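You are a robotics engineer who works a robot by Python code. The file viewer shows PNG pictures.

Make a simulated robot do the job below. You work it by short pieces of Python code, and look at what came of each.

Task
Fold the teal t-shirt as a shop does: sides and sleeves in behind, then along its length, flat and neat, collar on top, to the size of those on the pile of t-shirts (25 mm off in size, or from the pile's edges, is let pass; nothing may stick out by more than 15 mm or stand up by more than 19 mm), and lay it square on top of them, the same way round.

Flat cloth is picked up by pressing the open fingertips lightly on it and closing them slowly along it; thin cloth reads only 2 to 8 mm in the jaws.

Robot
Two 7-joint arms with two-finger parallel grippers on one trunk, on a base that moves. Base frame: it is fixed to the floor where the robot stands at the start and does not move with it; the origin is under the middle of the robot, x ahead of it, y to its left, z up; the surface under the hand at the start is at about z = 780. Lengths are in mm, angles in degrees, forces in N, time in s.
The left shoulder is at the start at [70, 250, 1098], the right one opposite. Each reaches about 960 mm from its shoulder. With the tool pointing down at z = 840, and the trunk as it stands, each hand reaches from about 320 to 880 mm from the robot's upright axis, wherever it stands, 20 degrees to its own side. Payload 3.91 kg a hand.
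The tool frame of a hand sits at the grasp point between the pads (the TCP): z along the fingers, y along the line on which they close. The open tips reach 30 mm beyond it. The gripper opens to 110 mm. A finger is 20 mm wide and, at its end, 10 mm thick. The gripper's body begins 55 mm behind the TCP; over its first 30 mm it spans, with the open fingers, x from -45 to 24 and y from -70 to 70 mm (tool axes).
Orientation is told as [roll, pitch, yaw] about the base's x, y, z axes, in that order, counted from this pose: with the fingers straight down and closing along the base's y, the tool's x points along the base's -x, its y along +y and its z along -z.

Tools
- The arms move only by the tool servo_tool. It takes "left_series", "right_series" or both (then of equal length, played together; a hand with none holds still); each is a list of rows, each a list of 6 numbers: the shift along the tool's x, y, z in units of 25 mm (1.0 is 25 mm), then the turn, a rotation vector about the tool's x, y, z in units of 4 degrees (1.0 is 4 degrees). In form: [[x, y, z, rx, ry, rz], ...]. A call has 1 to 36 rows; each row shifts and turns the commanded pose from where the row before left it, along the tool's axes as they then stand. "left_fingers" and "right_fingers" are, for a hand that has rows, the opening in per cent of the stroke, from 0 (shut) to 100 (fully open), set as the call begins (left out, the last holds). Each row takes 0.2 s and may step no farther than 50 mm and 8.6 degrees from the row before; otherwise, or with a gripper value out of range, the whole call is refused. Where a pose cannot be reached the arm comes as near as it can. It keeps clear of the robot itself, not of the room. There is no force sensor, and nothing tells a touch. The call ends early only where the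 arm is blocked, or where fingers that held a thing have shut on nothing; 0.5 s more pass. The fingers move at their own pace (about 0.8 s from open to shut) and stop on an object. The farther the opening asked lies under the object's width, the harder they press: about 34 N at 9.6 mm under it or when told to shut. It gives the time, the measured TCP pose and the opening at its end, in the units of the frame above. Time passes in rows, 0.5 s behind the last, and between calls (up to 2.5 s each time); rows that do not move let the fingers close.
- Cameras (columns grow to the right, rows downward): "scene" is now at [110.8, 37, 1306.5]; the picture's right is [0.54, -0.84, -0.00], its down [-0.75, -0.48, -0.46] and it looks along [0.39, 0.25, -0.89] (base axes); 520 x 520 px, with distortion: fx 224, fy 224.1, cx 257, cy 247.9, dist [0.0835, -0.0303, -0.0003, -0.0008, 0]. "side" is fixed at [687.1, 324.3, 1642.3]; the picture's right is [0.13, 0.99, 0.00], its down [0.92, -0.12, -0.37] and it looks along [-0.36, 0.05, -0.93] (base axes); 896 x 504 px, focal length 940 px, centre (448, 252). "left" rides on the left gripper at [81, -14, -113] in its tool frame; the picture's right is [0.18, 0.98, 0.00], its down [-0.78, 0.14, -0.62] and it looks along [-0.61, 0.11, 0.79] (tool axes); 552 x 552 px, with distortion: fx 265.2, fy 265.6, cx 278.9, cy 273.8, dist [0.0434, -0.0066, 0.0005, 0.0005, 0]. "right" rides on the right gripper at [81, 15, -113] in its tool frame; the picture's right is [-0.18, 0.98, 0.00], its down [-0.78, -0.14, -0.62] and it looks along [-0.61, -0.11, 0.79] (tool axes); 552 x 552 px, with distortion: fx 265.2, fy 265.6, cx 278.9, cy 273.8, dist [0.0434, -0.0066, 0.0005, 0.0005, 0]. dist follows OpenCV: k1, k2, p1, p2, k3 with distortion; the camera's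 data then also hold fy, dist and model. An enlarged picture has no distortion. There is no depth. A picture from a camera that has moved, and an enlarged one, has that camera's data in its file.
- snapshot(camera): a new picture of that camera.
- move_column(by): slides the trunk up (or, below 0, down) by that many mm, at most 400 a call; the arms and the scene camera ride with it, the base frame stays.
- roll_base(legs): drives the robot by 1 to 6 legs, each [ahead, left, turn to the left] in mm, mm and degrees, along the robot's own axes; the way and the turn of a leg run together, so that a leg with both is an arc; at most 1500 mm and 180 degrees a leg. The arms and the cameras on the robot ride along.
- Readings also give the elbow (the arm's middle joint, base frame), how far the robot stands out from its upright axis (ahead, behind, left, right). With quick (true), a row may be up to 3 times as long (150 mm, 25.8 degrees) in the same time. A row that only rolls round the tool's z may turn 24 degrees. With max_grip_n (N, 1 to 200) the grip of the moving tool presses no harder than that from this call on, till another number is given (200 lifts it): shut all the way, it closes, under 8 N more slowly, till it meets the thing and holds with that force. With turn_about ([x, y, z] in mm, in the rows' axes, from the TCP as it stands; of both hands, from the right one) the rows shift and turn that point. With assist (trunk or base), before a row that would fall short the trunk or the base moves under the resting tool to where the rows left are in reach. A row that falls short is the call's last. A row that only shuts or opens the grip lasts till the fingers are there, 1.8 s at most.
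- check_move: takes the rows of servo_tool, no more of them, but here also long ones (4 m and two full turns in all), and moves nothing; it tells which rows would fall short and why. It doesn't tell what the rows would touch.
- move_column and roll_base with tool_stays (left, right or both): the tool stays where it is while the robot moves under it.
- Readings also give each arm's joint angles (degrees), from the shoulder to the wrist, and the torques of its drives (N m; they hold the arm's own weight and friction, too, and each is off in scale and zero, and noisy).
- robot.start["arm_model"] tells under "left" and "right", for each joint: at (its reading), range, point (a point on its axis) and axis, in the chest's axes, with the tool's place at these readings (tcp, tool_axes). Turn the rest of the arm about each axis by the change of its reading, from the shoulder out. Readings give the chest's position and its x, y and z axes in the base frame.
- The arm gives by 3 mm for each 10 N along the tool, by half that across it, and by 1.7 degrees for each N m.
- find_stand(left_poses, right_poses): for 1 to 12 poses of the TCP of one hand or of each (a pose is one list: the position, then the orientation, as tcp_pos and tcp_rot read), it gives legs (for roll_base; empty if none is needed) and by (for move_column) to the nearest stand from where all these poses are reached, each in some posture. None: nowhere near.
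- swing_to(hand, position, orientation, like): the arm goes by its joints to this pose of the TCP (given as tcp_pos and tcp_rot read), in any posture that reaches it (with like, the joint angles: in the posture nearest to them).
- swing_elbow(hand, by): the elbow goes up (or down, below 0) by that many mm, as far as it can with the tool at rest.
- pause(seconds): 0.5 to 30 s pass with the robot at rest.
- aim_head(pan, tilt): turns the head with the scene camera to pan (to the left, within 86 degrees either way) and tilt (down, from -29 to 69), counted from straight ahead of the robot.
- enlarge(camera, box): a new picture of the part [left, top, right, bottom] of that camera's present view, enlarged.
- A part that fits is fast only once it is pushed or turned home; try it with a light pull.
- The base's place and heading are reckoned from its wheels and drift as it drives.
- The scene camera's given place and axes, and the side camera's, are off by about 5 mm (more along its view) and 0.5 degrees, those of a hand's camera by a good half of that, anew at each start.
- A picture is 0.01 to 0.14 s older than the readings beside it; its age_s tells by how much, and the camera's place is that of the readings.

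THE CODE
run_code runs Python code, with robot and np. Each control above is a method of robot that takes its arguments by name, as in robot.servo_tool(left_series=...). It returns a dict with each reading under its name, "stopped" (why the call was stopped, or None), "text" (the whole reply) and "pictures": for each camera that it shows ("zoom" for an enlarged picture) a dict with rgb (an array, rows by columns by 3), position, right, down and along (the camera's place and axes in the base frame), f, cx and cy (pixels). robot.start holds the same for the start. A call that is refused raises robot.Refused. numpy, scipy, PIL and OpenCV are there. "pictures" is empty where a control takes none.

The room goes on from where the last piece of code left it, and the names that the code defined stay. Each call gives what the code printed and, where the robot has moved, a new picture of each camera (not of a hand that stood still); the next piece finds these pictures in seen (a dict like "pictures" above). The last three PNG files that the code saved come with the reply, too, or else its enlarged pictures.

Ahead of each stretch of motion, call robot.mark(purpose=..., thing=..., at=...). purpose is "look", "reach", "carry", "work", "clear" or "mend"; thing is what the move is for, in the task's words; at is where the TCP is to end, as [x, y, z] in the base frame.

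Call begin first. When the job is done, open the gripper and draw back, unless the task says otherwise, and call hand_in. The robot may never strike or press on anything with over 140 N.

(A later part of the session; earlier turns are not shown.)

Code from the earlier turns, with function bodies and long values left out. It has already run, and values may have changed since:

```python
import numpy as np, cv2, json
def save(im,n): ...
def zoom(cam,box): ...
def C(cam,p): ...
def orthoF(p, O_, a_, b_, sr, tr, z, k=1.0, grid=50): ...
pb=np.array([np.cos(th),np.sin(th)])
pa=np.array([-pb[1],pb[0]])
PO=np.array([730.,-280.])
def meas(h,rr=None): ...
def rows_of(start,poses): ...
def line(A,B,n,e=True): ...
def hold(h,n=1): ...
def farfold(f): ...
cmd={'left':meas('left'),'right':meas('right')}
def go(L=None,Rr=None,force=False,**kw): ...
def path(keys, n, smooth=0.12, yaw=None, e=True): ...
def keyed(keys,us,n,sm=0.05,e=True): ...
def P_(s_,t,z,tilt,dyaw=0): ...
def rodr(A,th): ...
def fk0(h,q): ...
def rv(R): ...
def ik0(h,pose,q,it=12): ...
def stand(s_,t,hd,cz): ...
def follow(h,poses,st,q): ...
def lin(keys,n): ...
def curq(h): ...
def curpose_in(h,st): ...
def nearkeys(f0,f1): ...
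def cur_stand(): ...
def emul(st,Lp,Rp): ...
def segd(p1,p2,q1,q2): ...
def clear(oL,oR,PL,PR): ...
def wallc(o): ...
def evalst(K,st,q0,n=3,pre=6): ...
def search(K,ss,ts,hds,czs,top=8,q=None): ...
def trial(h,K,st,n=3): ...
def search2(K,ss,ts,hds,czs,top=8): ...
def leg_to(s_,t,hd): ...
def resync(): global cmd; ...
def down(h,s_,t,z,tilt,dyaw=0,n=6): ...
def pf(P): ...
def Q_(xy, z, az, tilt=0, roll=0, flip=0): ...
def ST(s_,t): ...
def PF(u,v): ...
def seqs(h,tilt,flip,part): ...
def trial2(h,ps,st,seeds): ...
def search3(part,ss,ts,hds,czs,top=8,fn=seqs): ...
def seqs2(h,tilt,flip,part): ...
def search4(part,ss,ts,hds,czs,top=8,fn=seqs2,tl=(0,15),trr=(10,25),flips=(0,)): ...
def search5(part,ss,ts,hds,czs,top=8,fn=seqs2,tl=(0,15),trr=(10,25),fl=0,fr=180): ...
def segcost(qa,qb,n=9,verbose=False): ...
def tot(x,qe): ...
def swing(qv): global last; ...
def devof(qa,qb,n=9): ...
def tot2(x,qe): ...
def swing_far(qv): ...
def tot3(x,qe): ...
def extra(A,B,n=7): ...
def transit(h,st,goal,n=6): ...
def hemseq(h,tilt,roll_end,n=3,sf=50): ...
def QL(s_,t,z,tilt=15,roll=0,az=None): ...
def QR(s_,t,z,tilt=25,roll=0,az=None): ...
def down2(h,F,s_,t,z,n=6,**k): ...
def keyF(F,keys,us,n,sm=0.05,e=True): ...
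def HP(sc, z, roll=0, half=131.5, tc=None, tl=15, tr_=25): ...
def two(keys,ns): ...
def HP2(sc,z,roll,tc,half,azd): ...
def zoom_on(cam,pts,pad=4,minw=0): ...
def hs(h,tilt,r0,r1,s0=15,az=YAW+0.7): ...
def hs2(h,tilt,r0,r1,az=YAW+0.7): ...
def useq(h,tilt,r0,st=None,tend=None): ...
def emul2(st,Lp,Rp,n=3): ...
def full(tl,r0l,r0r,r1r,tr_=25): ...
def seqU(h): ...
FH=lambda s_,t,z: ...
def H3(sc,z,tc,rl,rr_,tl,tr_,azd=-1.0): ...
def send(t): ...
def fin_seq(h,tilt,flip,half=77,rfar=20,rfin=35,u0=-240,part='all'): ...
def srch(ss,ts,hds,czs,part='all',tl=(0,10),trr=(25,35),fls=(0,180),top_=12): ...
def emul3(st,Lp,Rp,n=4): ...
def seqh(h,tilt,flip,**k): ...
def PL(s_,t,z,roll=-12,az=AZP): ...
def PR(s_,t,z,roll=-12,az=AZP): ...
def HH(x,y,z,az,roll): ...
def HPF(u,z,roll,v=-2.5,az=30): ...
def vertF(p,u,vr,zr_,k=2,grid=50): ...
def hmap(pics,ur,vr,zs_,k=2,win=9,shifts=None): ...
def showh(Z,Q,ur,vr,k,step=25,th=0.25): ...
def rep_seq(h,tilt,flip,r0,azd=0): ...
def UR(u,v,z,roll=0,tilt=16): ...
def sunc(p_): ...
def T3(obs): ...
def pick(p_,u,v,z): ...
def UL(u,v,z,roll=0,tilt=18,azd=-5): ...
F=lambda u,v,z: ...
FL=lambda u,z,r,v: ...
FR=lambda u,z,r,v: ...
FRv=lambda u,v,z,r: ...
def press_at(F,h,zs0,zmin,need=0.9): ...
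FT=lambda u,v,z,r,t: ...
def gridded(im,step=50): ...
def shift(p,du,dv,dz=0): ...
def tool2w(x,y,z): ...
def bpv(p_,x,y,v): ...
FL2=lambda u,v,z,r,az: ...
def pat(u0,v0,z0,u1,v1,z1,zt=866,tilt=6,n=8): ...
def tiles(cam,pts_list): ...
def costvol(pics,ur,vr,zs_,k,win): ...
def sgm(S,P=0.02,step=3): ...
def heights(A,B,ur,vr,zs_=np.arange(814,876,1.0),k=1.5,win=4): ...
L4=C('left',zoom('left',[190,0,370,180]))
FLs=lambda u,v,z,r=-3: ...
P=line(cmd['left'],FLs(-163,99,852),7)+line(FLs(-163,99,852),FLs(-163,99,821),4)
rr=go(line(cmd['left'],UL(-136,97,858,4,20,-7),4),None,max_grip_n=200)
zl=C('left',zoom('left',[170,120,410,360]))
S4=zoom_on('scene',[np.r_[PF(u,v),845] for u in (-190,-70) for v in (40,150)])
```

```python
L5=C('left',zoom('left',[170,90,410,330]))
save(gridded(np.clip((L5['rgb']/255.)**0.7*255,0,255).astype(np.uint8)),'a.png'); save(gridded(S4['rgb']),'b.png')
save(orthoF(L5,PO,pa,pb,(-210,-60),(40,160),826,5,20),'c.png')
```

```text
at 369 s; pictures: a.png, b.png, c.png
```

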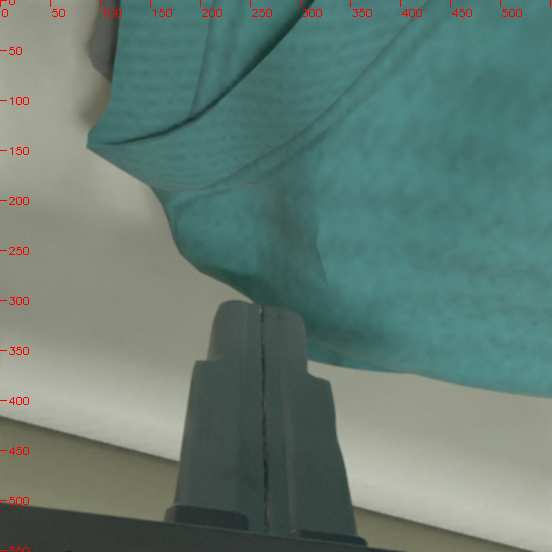

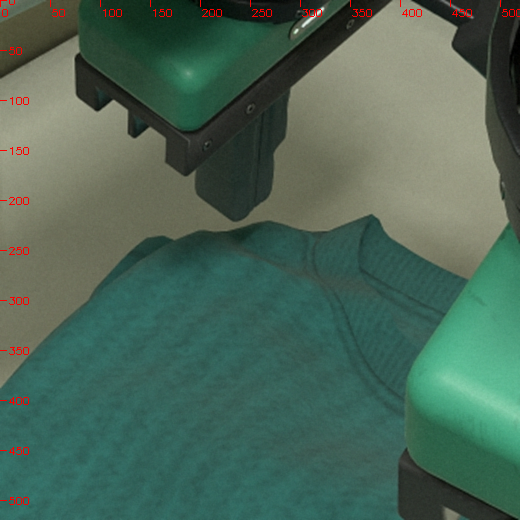

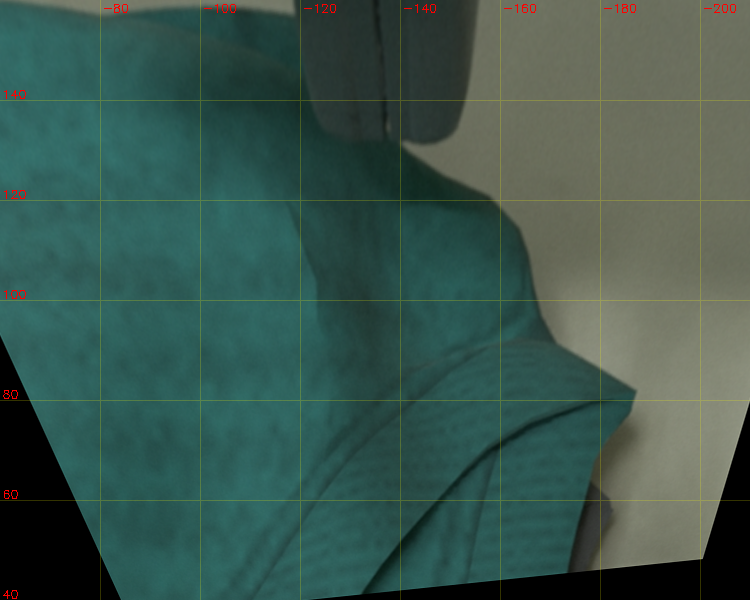

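```python
ok=None
for roll,tilt,azd in ((-9,17,-10),(-8,19,-10),(-7,18,-10),(-8,21,-11),(-6,18,-10)):
    F=lambda u,v,z,r=roll: UL(u,v,z,r,tilt,azd)
    P=line(cmd['left'],F(-157,96,846),4)+line(F(-157,96,846),F(-157,96,819.5),3)
    t=robot.check_move(left_series=rows_of(cmd['left'],P+[F(-157,96,816)]))['text']; print(roll,tilt,azd,t[:100])
    if 'every row' in t: ok=(roll,tilt,azd); break
roll,tilt,azd=ok
FLs=lambda u,v,z,r=roll: UL(u,v,z,r,tilt,azd)
rr=go(P,None,lf=34)
zl=C('left',zoom('left',[190,140,390,340])); S4=zoom_on('scene',[np.r_[PF(u,v),835] for u in (-190,-100) for v in (70,150)])
save(np.hstack([np.clip((zl['rgb']/255.)**0.7*255,0,255).astype(np.uint8),cv2.resize(S4['rgb'],(552,552))]),'a.png')
```

```text
-9 17 -10 left hand would fall short: row 7 (row 7: the arm is stretched; short by 8.0 mm and 0.0 degrees; the
-8 19 -10 every row is in reach
t 370.6 stopped None chest [115.1, -70.1, 1161.1] base [112.5, -67.3, -30.4]
left tcp [ 894.9 -374.5  852.2] [8.6, -18.8, 17.0] w 37.1 edge s,t,z [-360.6  155.4] 820.9 err [ 2.  -2.3  1.4]
    q [80.2, -8.6, -90.0, 10.7, -114.1, 81.8, -108.5] tq [25.65, 0.78, 2.59, -0.96, -0.05, -0.28, -0.12] elb [591.0, -150.1, 1095.0]
right tcp [ 510.1 -296.4 1061.7] [12.5, 15.6, -146.9] w 0.0 edge s,t,z [-183.7 -189.2] 1030.8 err [ 0.4 -0.7  0.8]
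    q [102.7, 23.5, -88.8, 122.7, -96.4, 84.1, 38.8] tq [23.75, 0.94, 4.08, -4.31, -0.34, 0.16, -0.16] elb [291.0, -623.9, 1243.9]
at 371 s; pictures: scene, left, side, a.png
```

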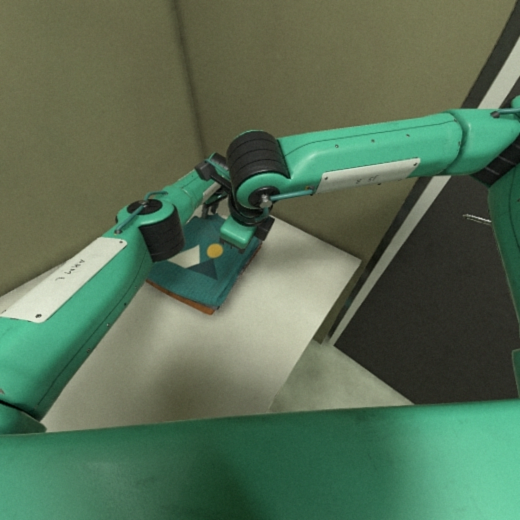

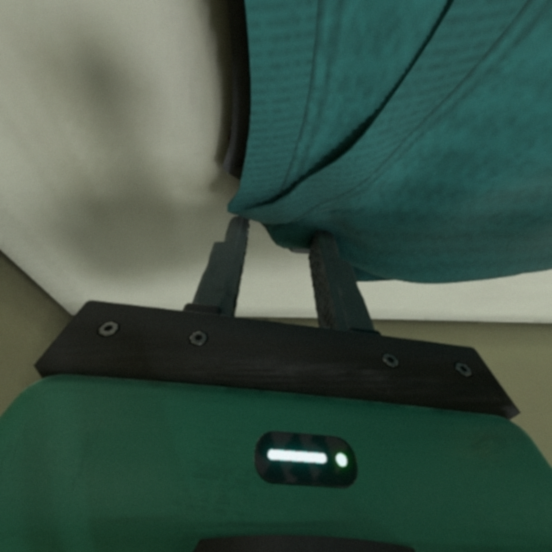

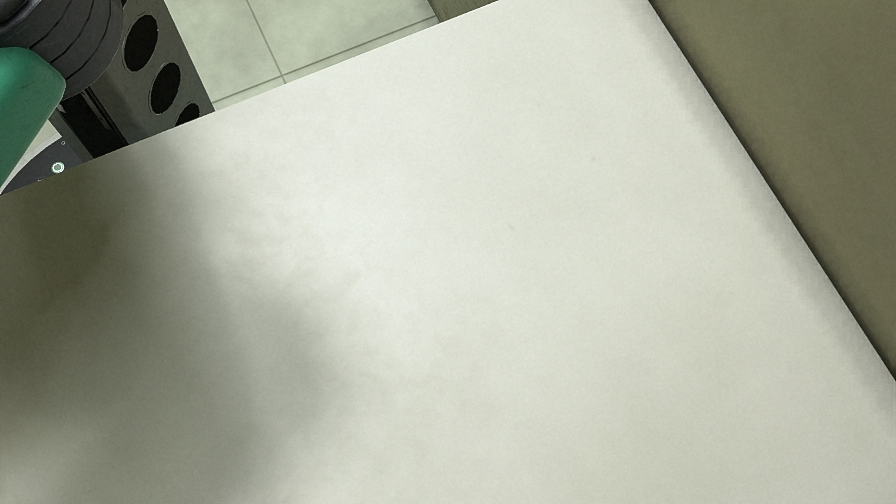

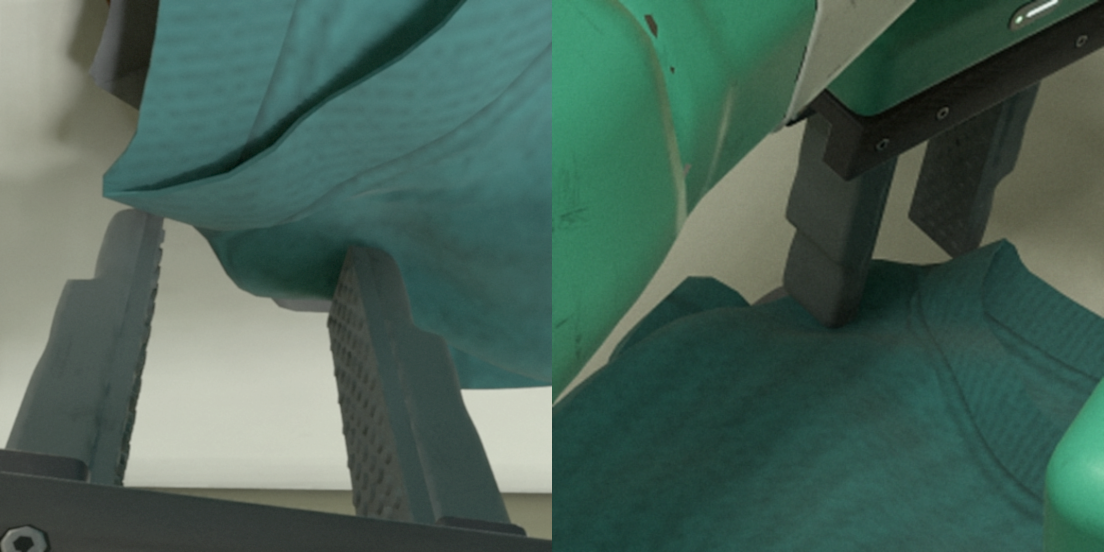

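```python
rr=go([FLs(-157,96,819.5)]+line(FLs(-157,96,819.5),FLs(-148,96,820),4,False)+[FLs(-148,96,820)]*3,None,lf=0,max_grip_n=20)
zl=C('left',zoom('left',[190,140,390,340])); S4=zoom_on('scene',[np.r_[PF(u,v),835] for u in (-190,-100) for v in (70,150)])
save(np.hstack([np.clip((zl['rgb']/255.)**0.7*255,0,255).astype(np.uint8),cv2.resize(S4['rgb'],(552,552))]),'a.png')
```

```text
t 373.7 stopped None chest [115.4, -70.1, 1161.0] base [112.5, -67.3, -30.4]
left tcp [ 889.4 -365.7  852.9] [8.5, -18.8, 17.3] w 1.7 edge s,t,z [-350.6  152.7] 821.6 err [ 1.  -1.3  1.6]
    q [80.5, -1.6, -92.0, 25.0, -112.9, 84.3, -101.3] tq [24.85, 2.63, 3.82, -1.07, -0.06, 0.46, -0.1] elb [621.9, -112.0, 1095.0]
right tcp [ 510.4 -296.5 1061.6] [12.4, 15.6, -147.0] w 0.0 edge s,t,z [-183.8 -189. ] 1030.7 err [ 0.7 -0.8  0.7]
    q [102.7, 23.5, -88.8, 122.6, -96.4, 84.1, 38.8] tq [24.51, 0.63, 4.25, -3.92, -0.33, 0.23, -0.11] elb [291.0, -623.9, 1243.9]
at 374 s; pictures: scene, left, side, a.png
```

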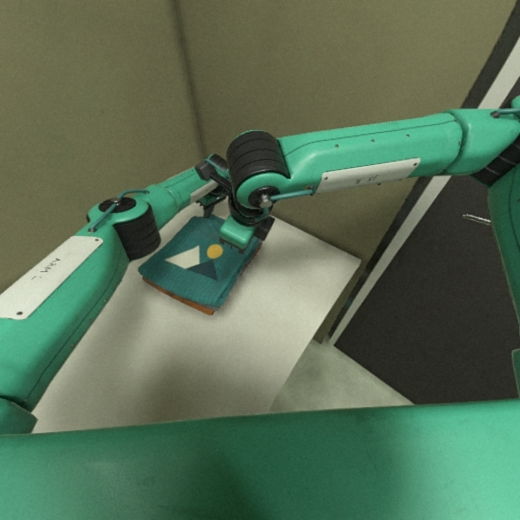

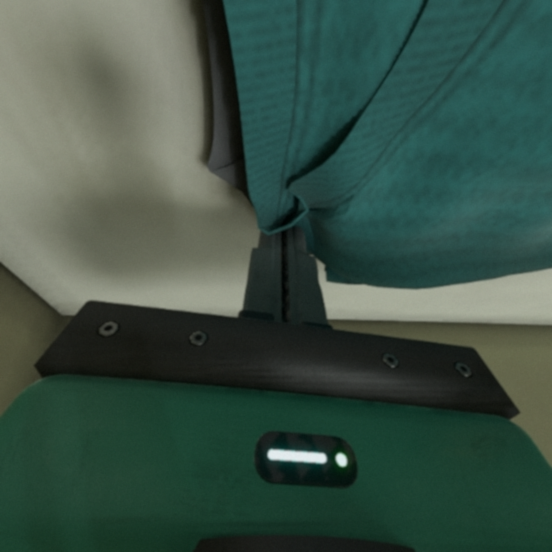

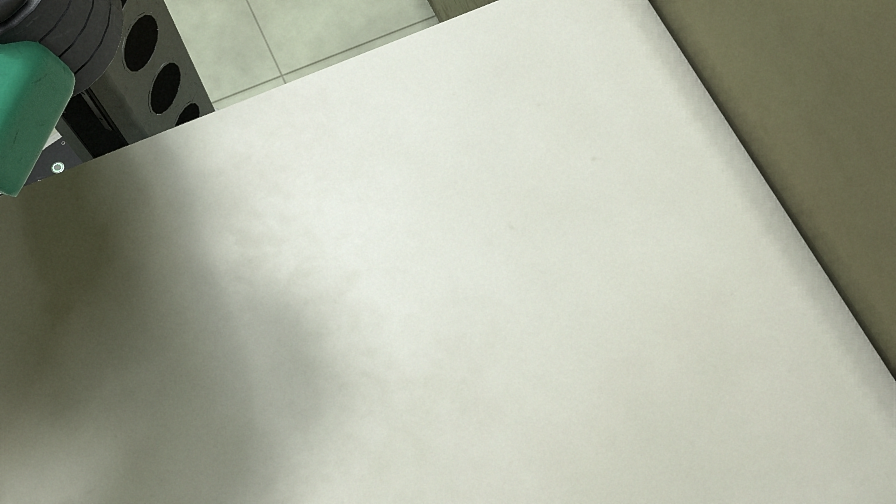

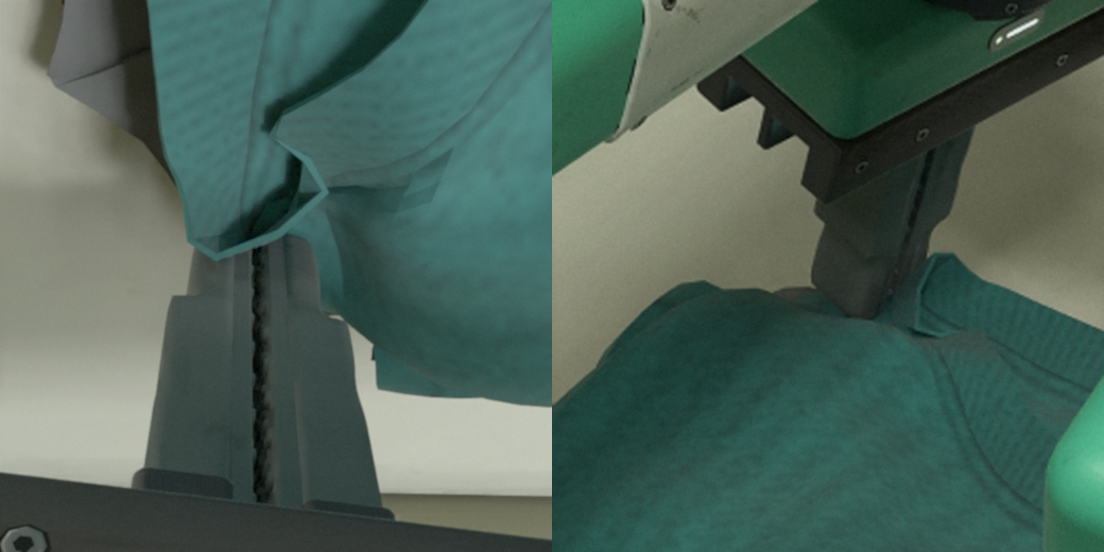

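```python
FL3=lambda u,v,z,r,az: UL(u,v,z,r,19,az)
Lp=keyF(FL3,[(-148,96,820,-8,-10),(-138,94,860,0,-8),(-70,64,912,16,-5),(5,32,896,30,-4)],[0,0.22,0.62,1],14,sm=0.1)
Rp=line(cmd['right'],UR(-70,-170,1020,2,16),14)
print(round(wallc(follow('right',Rp,cur_stand(),curq('right')))))
t=go(Lp,Rp,check=True); print(t); assert 'every row' in t and wallc(follow('right',Rp,cur_stand(),curq('right')))>30
rr=go(Lp,Rp,max_grip_n=200)
S5=zoom_on('scene',[np.r_[PF(u,v),840] for u in (-200,60) for v in (-150,160)]); save(S5['rgb'],'a.png')
save(orthoF(S5,PO,pa,pb,(-210,80),(-160,170),830,2.6,20),'b.png')
```

```text
40
every row is in reach
t 377.6 stopped None chest [115.7, -69.3, 1161.2] base [112.5, -67.3, -30.4]
left tcp [ 749.  -245.6  924. ] [-31.6, -16.2, 35.8] w 1.4 edge s,t,z [-214.6   56.6] 896.7 err [ 1.  -0.   0.6]
    q [75.5, 41.9, -84.2, 110.7, -134.9, 78.0, -46.7] tq [20.41, 4.76, 8.71, 0.34, -0.72, -0.41, -0.04] elb [685.0, 180.1, 1085.1]
right tcp [ 618.2 -424.8 1052.1] [2.2, 15.8, -149.5] w 0.0 edge s,t,z [-333.  -125.1] 1020.5 err [-0.2 -0.8  0.5]
    q [96.6, 29.5, -87.5, 97.3, -88.0, 79.5, 7.9] tq [29.6, 0.97, 5.21, -2.59, -0.12, -0.06, -0.13] elb [262.0, -652.8, 1203.1]
at 378 s; pictures: scene, right, left, side, a.png, b.png
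```

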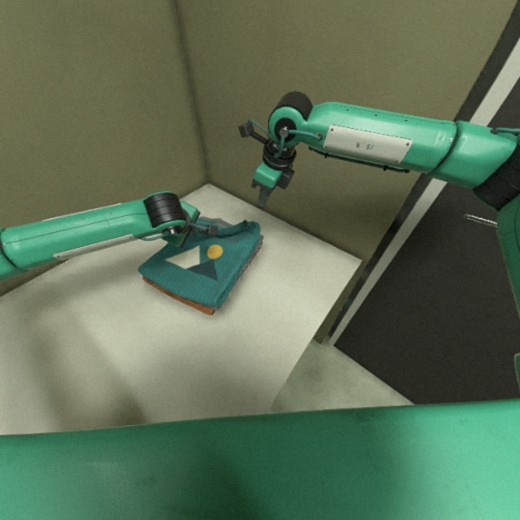

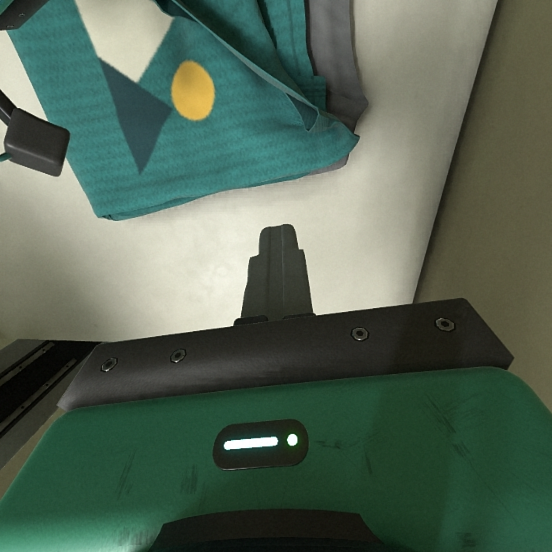

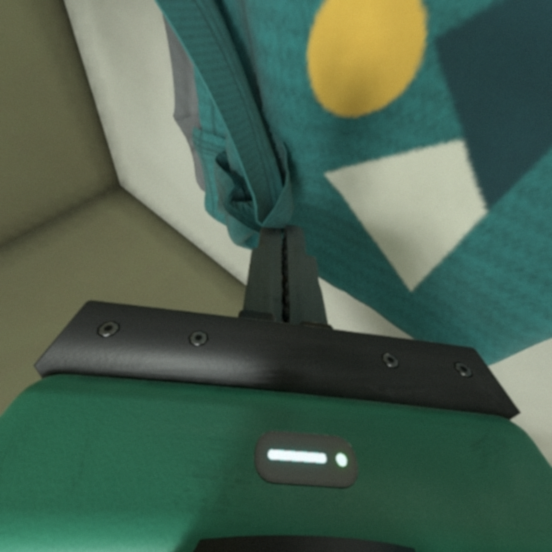

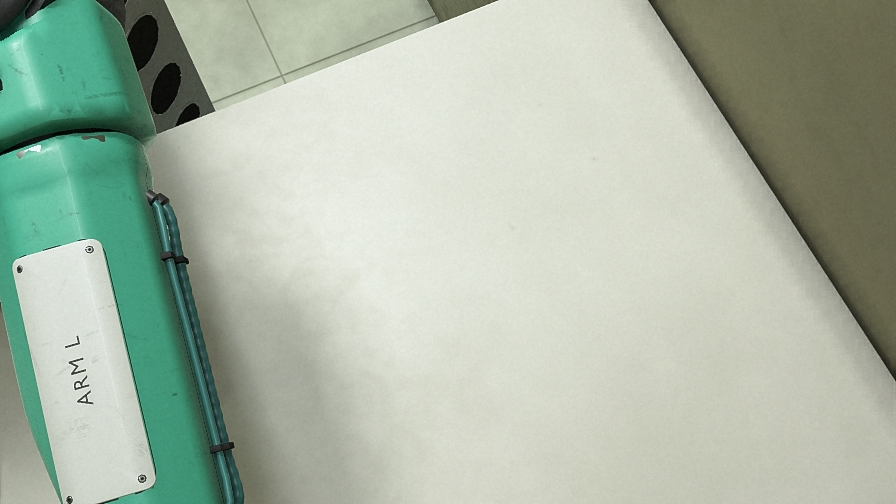

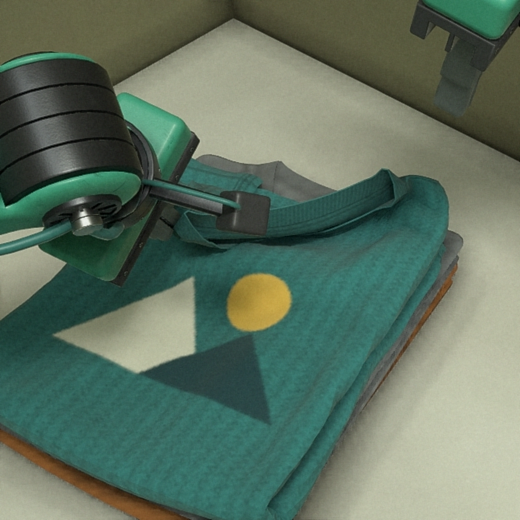

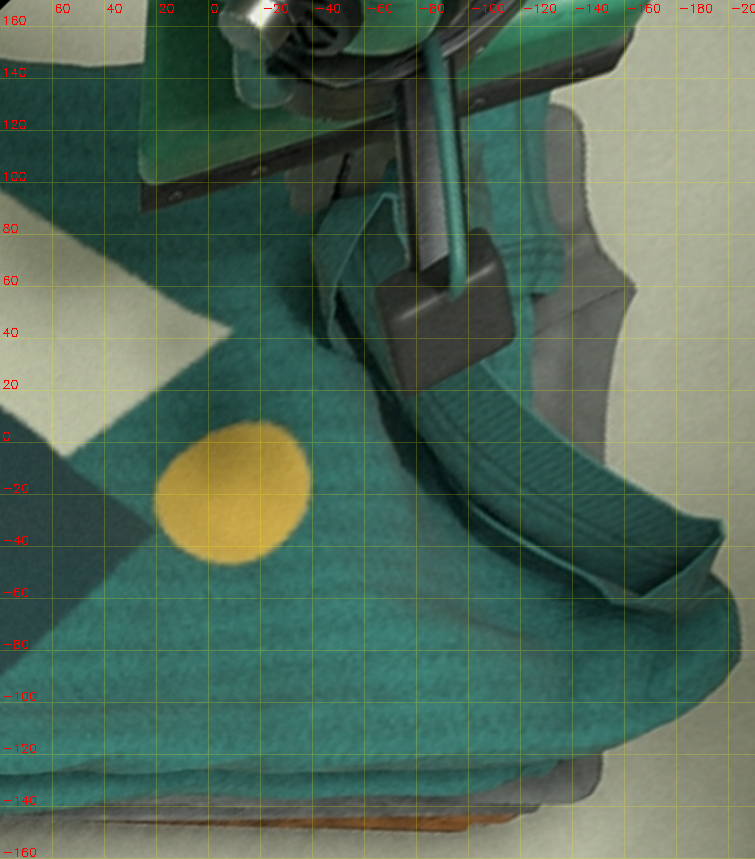

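```python
P=keyF(FT,[(-70,-170,1020,2,16),(-118,-40,975,-3,19),(-120,48,915,-4,21)],[0,0.55,1],11,sm=0.2)
print(round(wallc(follow('right',P,cur_stand(),curq('right')))))
robot.mark(purpose='mend',thing='teal t-shirt (far hem corner)',at=[float(x) for x in UR(-112,58,821,0,21)[0]])
rr=go(None,P,rf=25)
R6=C('right',zoom('right',[90,20,420,350])); save(R6['rgb'],'b.png')
save(orthoF(R6,PO,pa,pb,(-190,40),(-30,170),828,4,20),'a.png')
```

```text
43
t 380.7 stopped None chest [116.7, -68.6, 1161.1] base [112.5, -67.3, -30.4]
left tcp [ 749.3 -244.8  923.5] [-31.6, -16.2, 35.7] w 1.4 edge s,t,z [-213.9   57.1] 896.2 err [1.3 0.8 0.1]
    q [75.5, 41.9, -84.2, 110.8, -135.0, 78.0, -46.7] tq [19.39, 5.61, 8.75, 0.41, -0.67, -0.49, -0.07] elb [685.0, 179.9, 1085.9]
right tcp [ 832.3 -363.4  947.5] [-4.3, 20.7, -151.7] w 27.9 edge s,t,z [-333.6   99.5] 916.0 err [ 0.9 -0.9  1. ]
    q [85.8, -3.6, -86.2, 41.2, -86.4, 70.3, -16.4] tq [36.25, 0.2, 2.27, -0.1, 0.0, -0.14, -0.05] elb [411.1, -479.0, 1134.1]
at 381 s; pictures: scene, right, side, b.png, a.png
```

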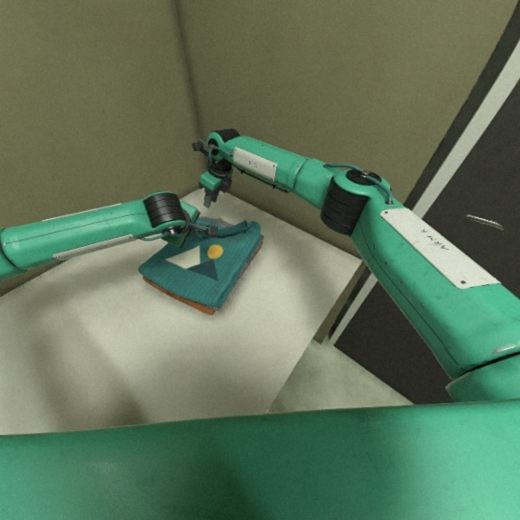

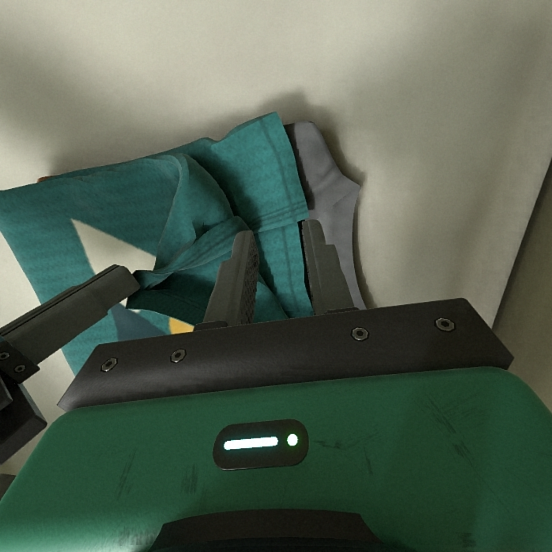

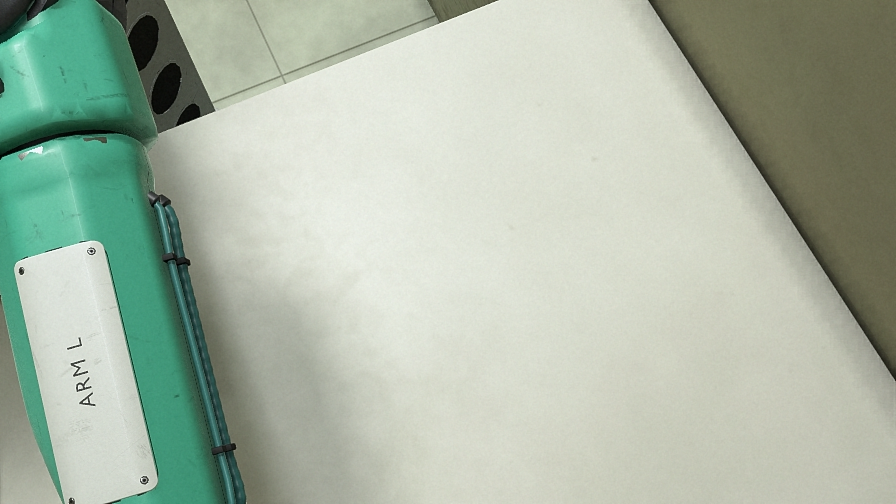

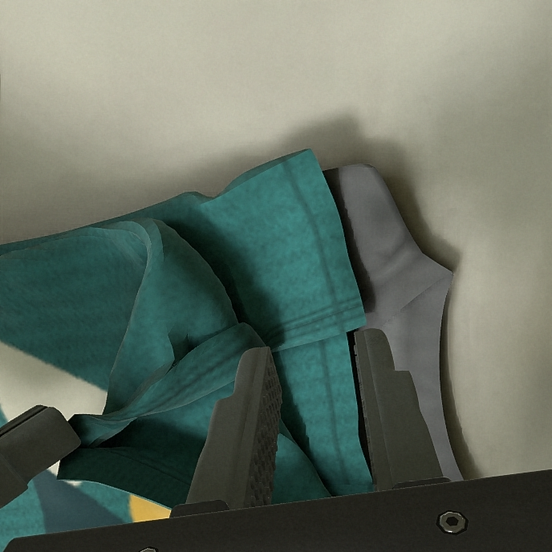

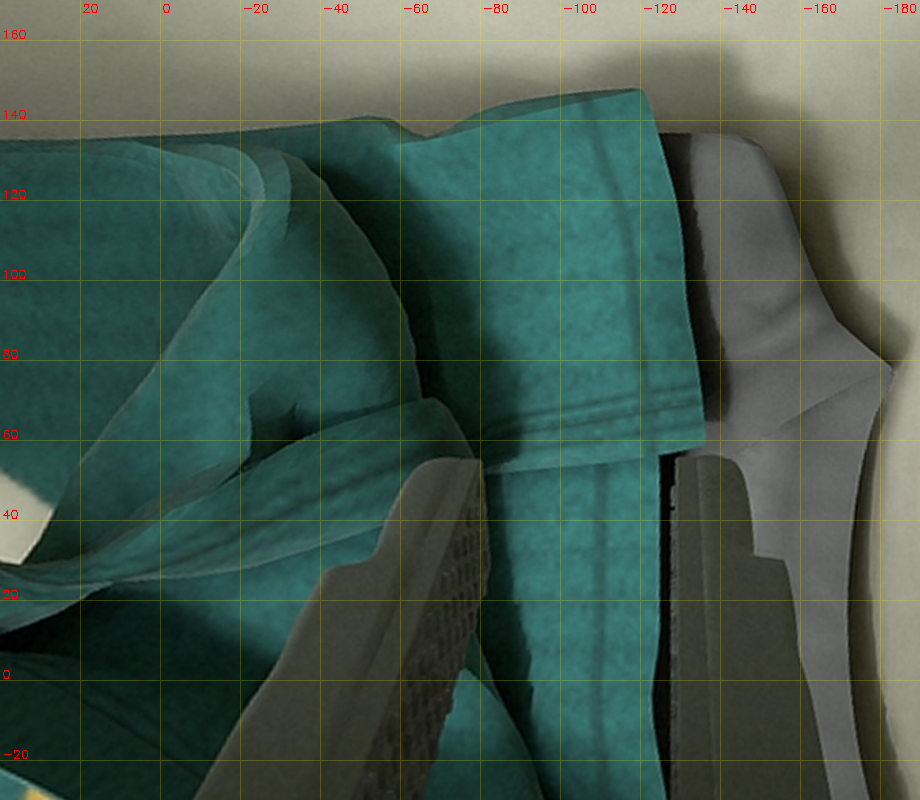

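```python
G=lambda u,v,z,r=-1: UR(u,v,z,r,21)
P=line(cmd['right'],G(-110,61,848),5)+line(G(-110,61,848),G(-110,61,820.5),4)
rr=go(None,P,quiet=True); print(meas('right',rr)[0]-cmd['right'][0])
z,e=press_at(lambda z:G(-110,61,z),'right',820.5,816,need=0.7); print(z,e)
zr=C('right',zoom('right',[190,130,390,330])); save(zr['rgb'],'b.png')
rr=go(None,[G(-110,61,z-0.7)]*7,rf=0,max_grip_n=20,quiet=True); print(rr['right_grip_width'],meas('right',rr)[0]-cmd['right'][0])
if rr['right_grip_width']>0.8:
    P=keyF(FT,[(-110,61,z,-1,21),(-110,57,836,-1,21),(-112,45,839,-2,21),(-113,33,835,-2,21)],[0,0.4,0.7,1],7)
    rr=go(None,P,max_grip_n=200)
R6=C('right',zoom('right',[120,0,440,320])); save(np.hstack([R6['rgb'],cv2.resize(orthoF(R6,PO,pa,pb,(-180,0),(-10,170),828,3,20),(552,552))]),'a.png')
```

```text
[ 0.4 -0.5  1.5]
820.5 1.5137191860017083
2.0 [ 0.7 -0.7  1.6]
t 387.2 stopped None chest [116.5, -68.8, 1161.1] base [112.5, -67.3, -30.4]
left tcp [ 749.  -244.9  923.5] [-31.6, -16.2, 35.8] w 1.4 edge s,t,z [-213.9   56.8] 896.2 err [1.  0.7 0.1]
    q [75.5, 41.9, -84.2, 110.8, -135.0, 78.0, -46.7] tq [19.75, 5.15, 8.77, 0.25, -0.65, -0.45, -0.01] elb [685.1, 179.9, 1085.0]
right tcp [ 814.7 -363.5  868.1] [-2.1, 20.9, -150.8] w 2.0 edge s,t,z [-329.6   83. ] 836.5 err [ 0.3 -0.5  1.5]
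    q [80.2, -0.7, -89.9, 47.1, -90.7, 63.2, -13.6] tq [34.42, -0.19, 3.06, -0.65, 0.0, 0.0, -0.16] elb [399.2, -495.2, 1094.0]
at 387 s; pictures: scene, right, side, b.png, a.png
```

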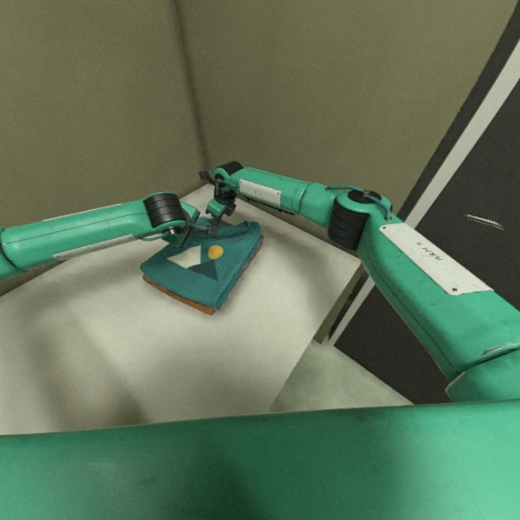

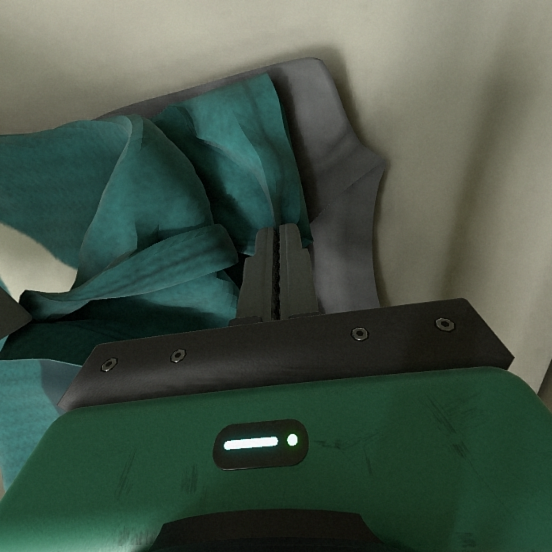

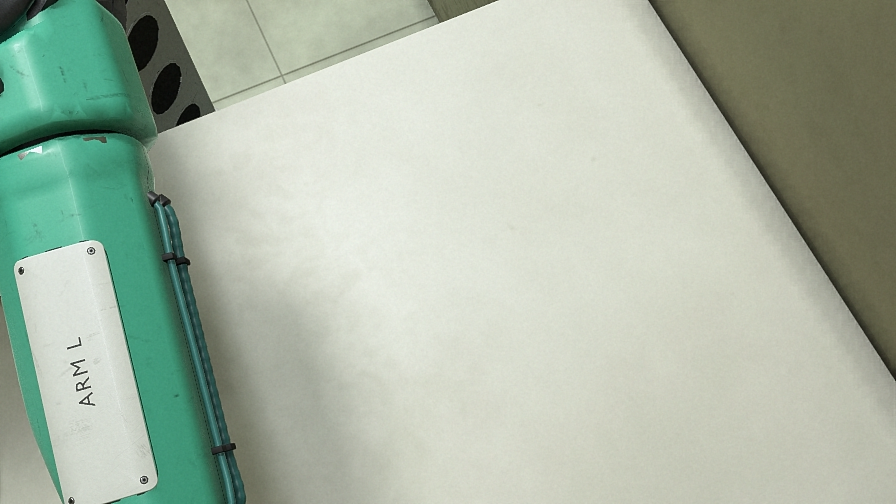

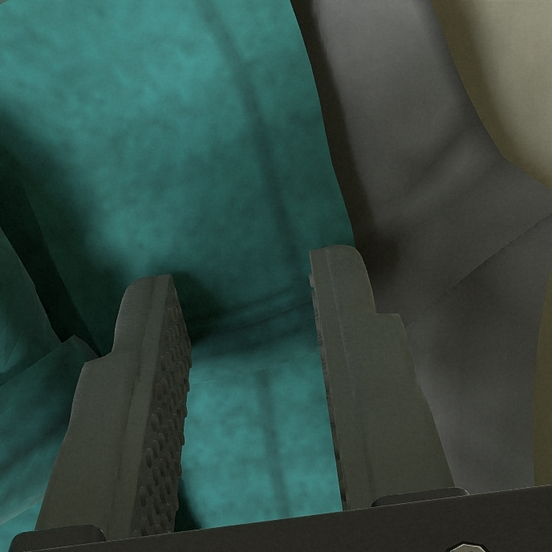

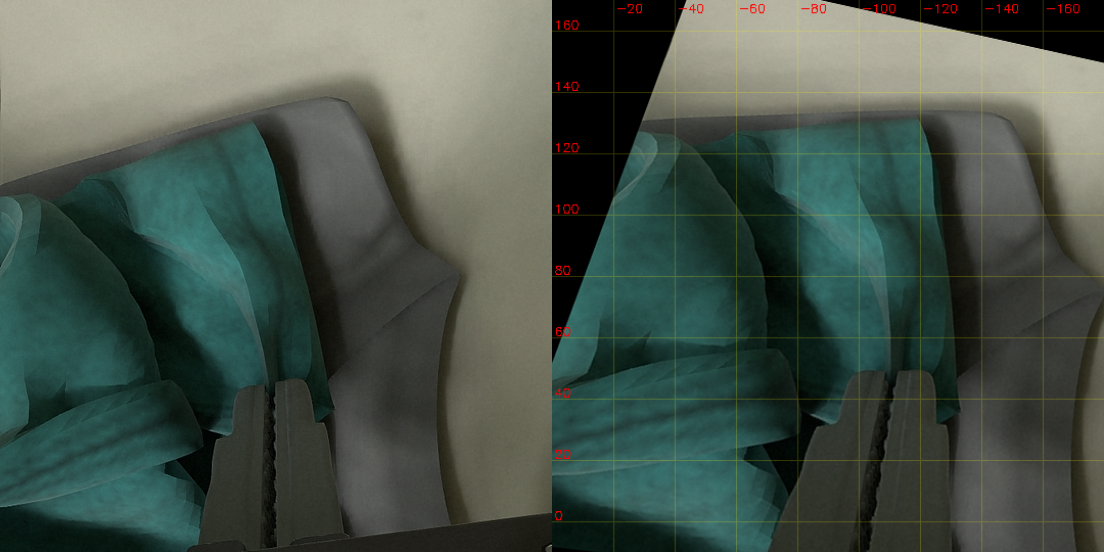

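```python
go(None,line(cmd['right'],G(-114,30,821.5,-2),3),quiet=True)
go(None,line(cmd['right'],G(-117,30,822,-2),3,False),rf=25,quiet=True)
P=keyF(FT,[(-117,30,822,-2,21),(-119,30,850,-2,21),(-122,30,925,-3,20)],[0,0.3,1],6,sm=0.1)
robot.mark(purpose='clear',thing='teal t-shirt (far hem corner)',at=[float(x) for x in P[-1][0]])
rr=go(None,P)
R6=C('right',zoom('right',[120,0,440,320])); save(np.hstack([R6['rgb'],cv2.resize(orthoF(R6,PO,pa,pb,(-180,0),(-10,170),828,3,20),(552,552))]),'a.png')
S5=zoom_on('scene',[np.r_[PF(u,v),830] for u in (-160,-60) for v in (0,150)]); save(S5['rgb'],'b.png')
```

```text
t 390.9 stopped None chest [116.6, -68.7, 1161.1] base [112.5, -67.3, -30.4]
left tcp [ 749.1 -244.8  923.4] [-31.6, -16.2, 35.8] w 1.4 edge s,t,z [-213.8   56.9] 896.1 err [1.1 0.8 0. ]
    q [75.4, 41.9, -84.2, 110.8, -135.0, 78.0, -46.7] tq [20.09, 5.04, 8.6, 0.16, -0.66, -0.49, -0.12] elb [685.1, 179.9, 1085.0]
right tcp [ 816.8 -372.8  958.2] [-3.0, 20.3, -151.1] w 27.9 edge s,t,z [-338.7   81.9] 926.6 err [-0.3 -0.3  1.6]
    q [86.8, 0.3, -86.9, 48.1, -87.2, 70.8, -13.2] tq [35.78, 0.51, 3.22, -0.57, 0.02, -0.07, -0.11] elb [400.1, -504.0, 1141.0]
at 391 s; pictures: scene, right, side, a.png, b.png
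```

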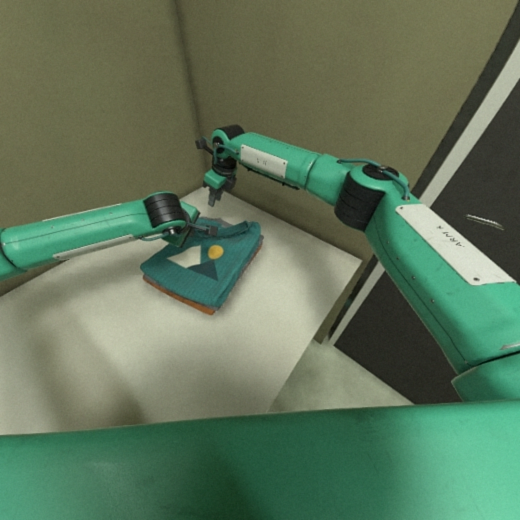

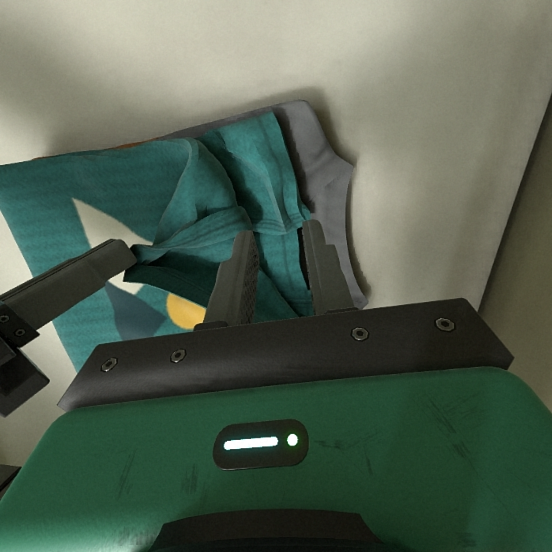

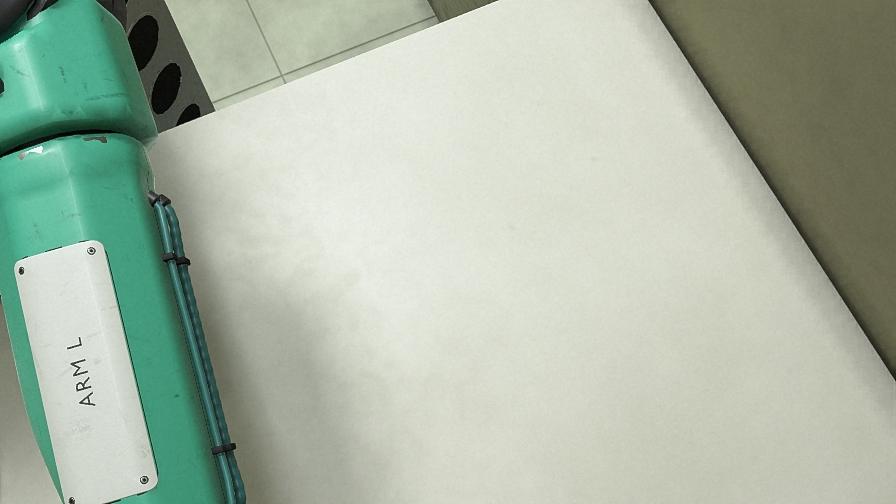

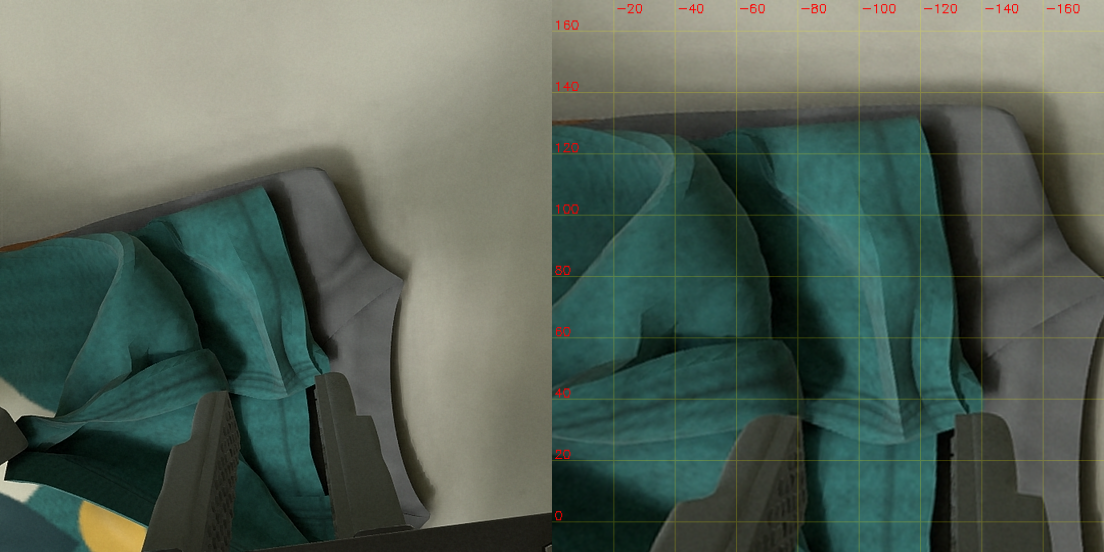

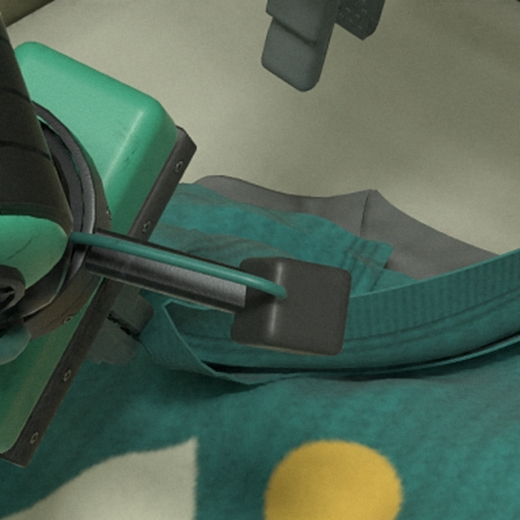

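```python
W1=zoom_on('right',[np.r_[PF(u,v),835] for u in (-150,-40) for v in (20,140)])
rr=go(None,line(cmd['right'],UR(-135,-25,975,-5,18),5),quiet=True)
W2=zoom_on('right',[np.r_[PF(u,v),835] for u in (-150,-40) for v in (20,140)])
Z,Q=heights(W1,W2,(-150,-30),(0,140),np.arange(808,880,1.0),k=3,win=2.5); showh(Z,Q,(-150,-30),(0,140),1.0,8,0.3)
save(np.hstack([W1['rgb'],W2['rgb']]),'a.png')
```

```text
-34  -42  -50  -58  -66  -74  -82  -90  -98 -106 -114 -122 -130 -138 -146
 136  820  818  818  818  820  823  831  831  828  826  825  820  813  812  810
 128  832  830  828  827  827  827  828  829  828  827  826  826  821  818  813
 120  841  844  846  837  834  834  834  834  836  836  836  836  826  824  824
 112  851  852  854  843  838  838  838  839  841  841  839  837  825  818  810
 104  854  862  865  866  840  837  837  840  842  842  842  837  832  821  813
  96  862  868  872  873  848  842  840  841  842  843  842  837  831  821  808
  88  869  874  876  876  865  843  841  841  842  843  842  837  831  821  809
  80  874  877  879  877  870  855  840  837  836  841  842  838  831  818  809
  72  879  879  879  877  871  859  836  833  833  839  841  837  831  816  809
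  64  879  879  879  877  871  864  832  832  833  837  837  836  832  815  809
  56    .    .  879  879  872  867  820  830  832  835  837  835  834  816  810
  48  812    .  879  879  876  870  827  830  829  830  835  830  832  815  808
  40  808  879    .  879  876  871  825  830  827  826  829  827  824  813  808
  32  879  879  833  839  867  879  818  824  825  826  829  828  822    .  808
  24  861  860  866  874  870  877  818  824  824  826  826  826    .  824    .
  16  829  835  829  837  848  852  818  819  822  824  824  826  808  821  876
   8    .    .    .    .    .  820  822  819  821  818  820  826  808  833  851
at 393 s; pictures: scene, right, side, a.png
```

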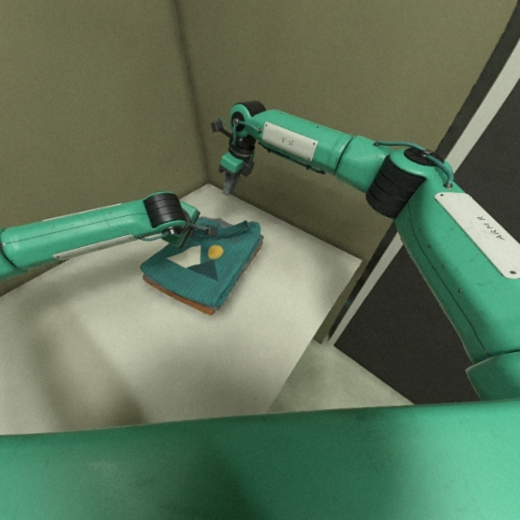

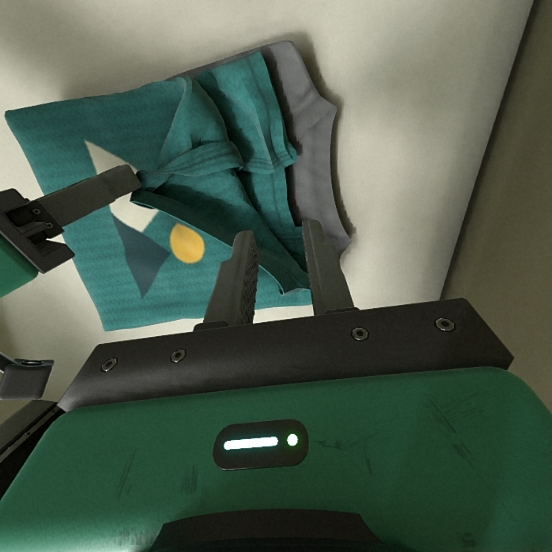

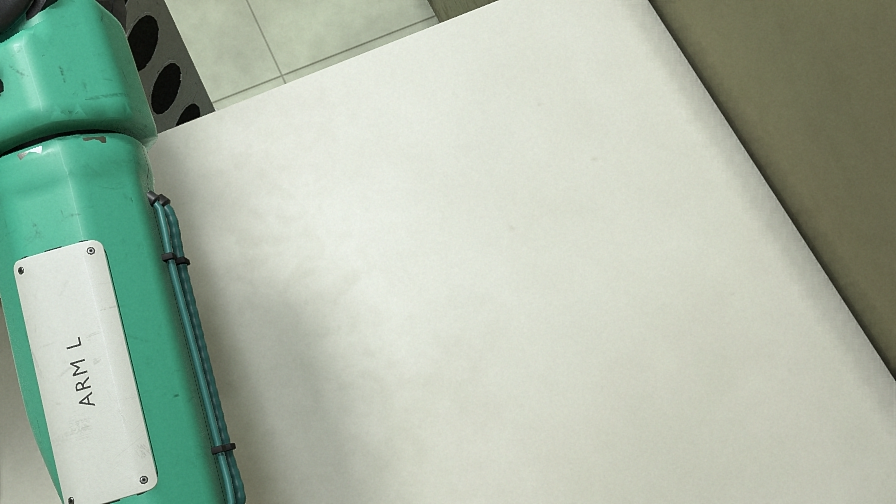

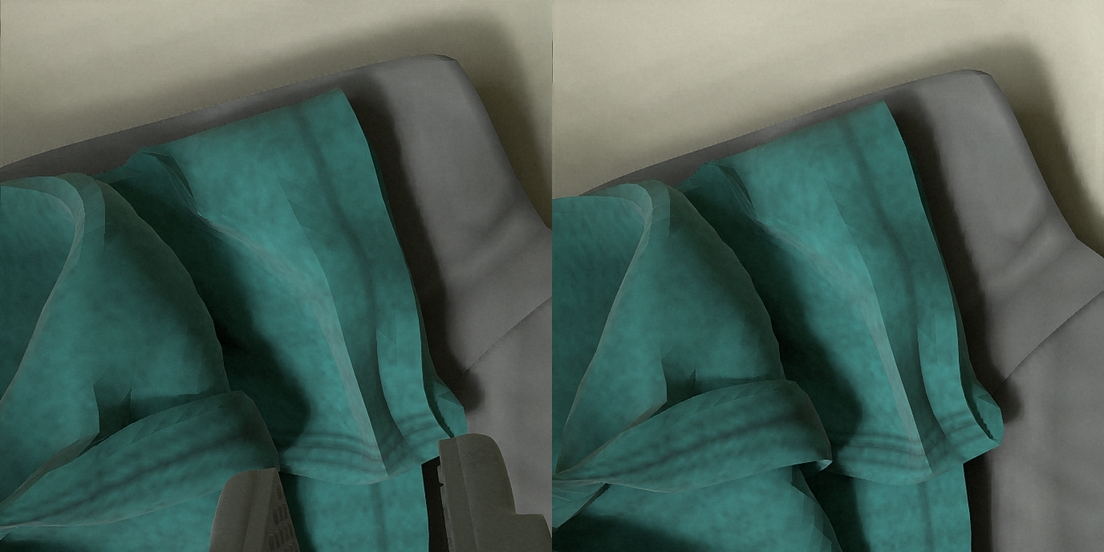

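```python
Rp=line(cmd['right'],UR(-100,-165,960,0,14),7)
Lp=hold('left',3)+keyF(FL3,[(5,32,896,30,-4),(-55,64,925,17,-5),(-122,94,884,4,-7),(-148,101,850,-3,-8)],[0,0.36,0.78,1],13,sm=0.1)
Rp=Rp+[Rp[-1]]*(len(Lp)-len(Rp))
st=cur_stand(); oR=follow('right',Rp,st,curq('right')); oL=follow('left',Lp,st,curq('left'))
def pts_of(h,pose,o):
    p,R=pose; cam=p+R@np.array([81,15 if h=='right' else -14,-113.]); A=o[2]
    return [(cam,35),(p-R[:,2]*70,60),(p-R[:,2]*150,55),(A[5],65),((A[3]+2*A[5])/3,55),((2*A[3]+A[5])/3,60)]
print(round(wallc(oR)),[round(min(np.linalg.norm(x-y)-r1-r2 for x,r1 in pts_of('left',l,ol) for y,r2 in pts_of('right',r,o_))) for l,r,ol,o_ in zip(Lp,Rp,oL,oR)])
print(go(Lp,Rp,check=True))
```

```text
41 [107, 107, 101, 87, 76, 68, 65, 59, 57, 52, 47, 47, 49, 54, 59, 65]
every row is in reach
at 393 s; pictures: scene, side
```

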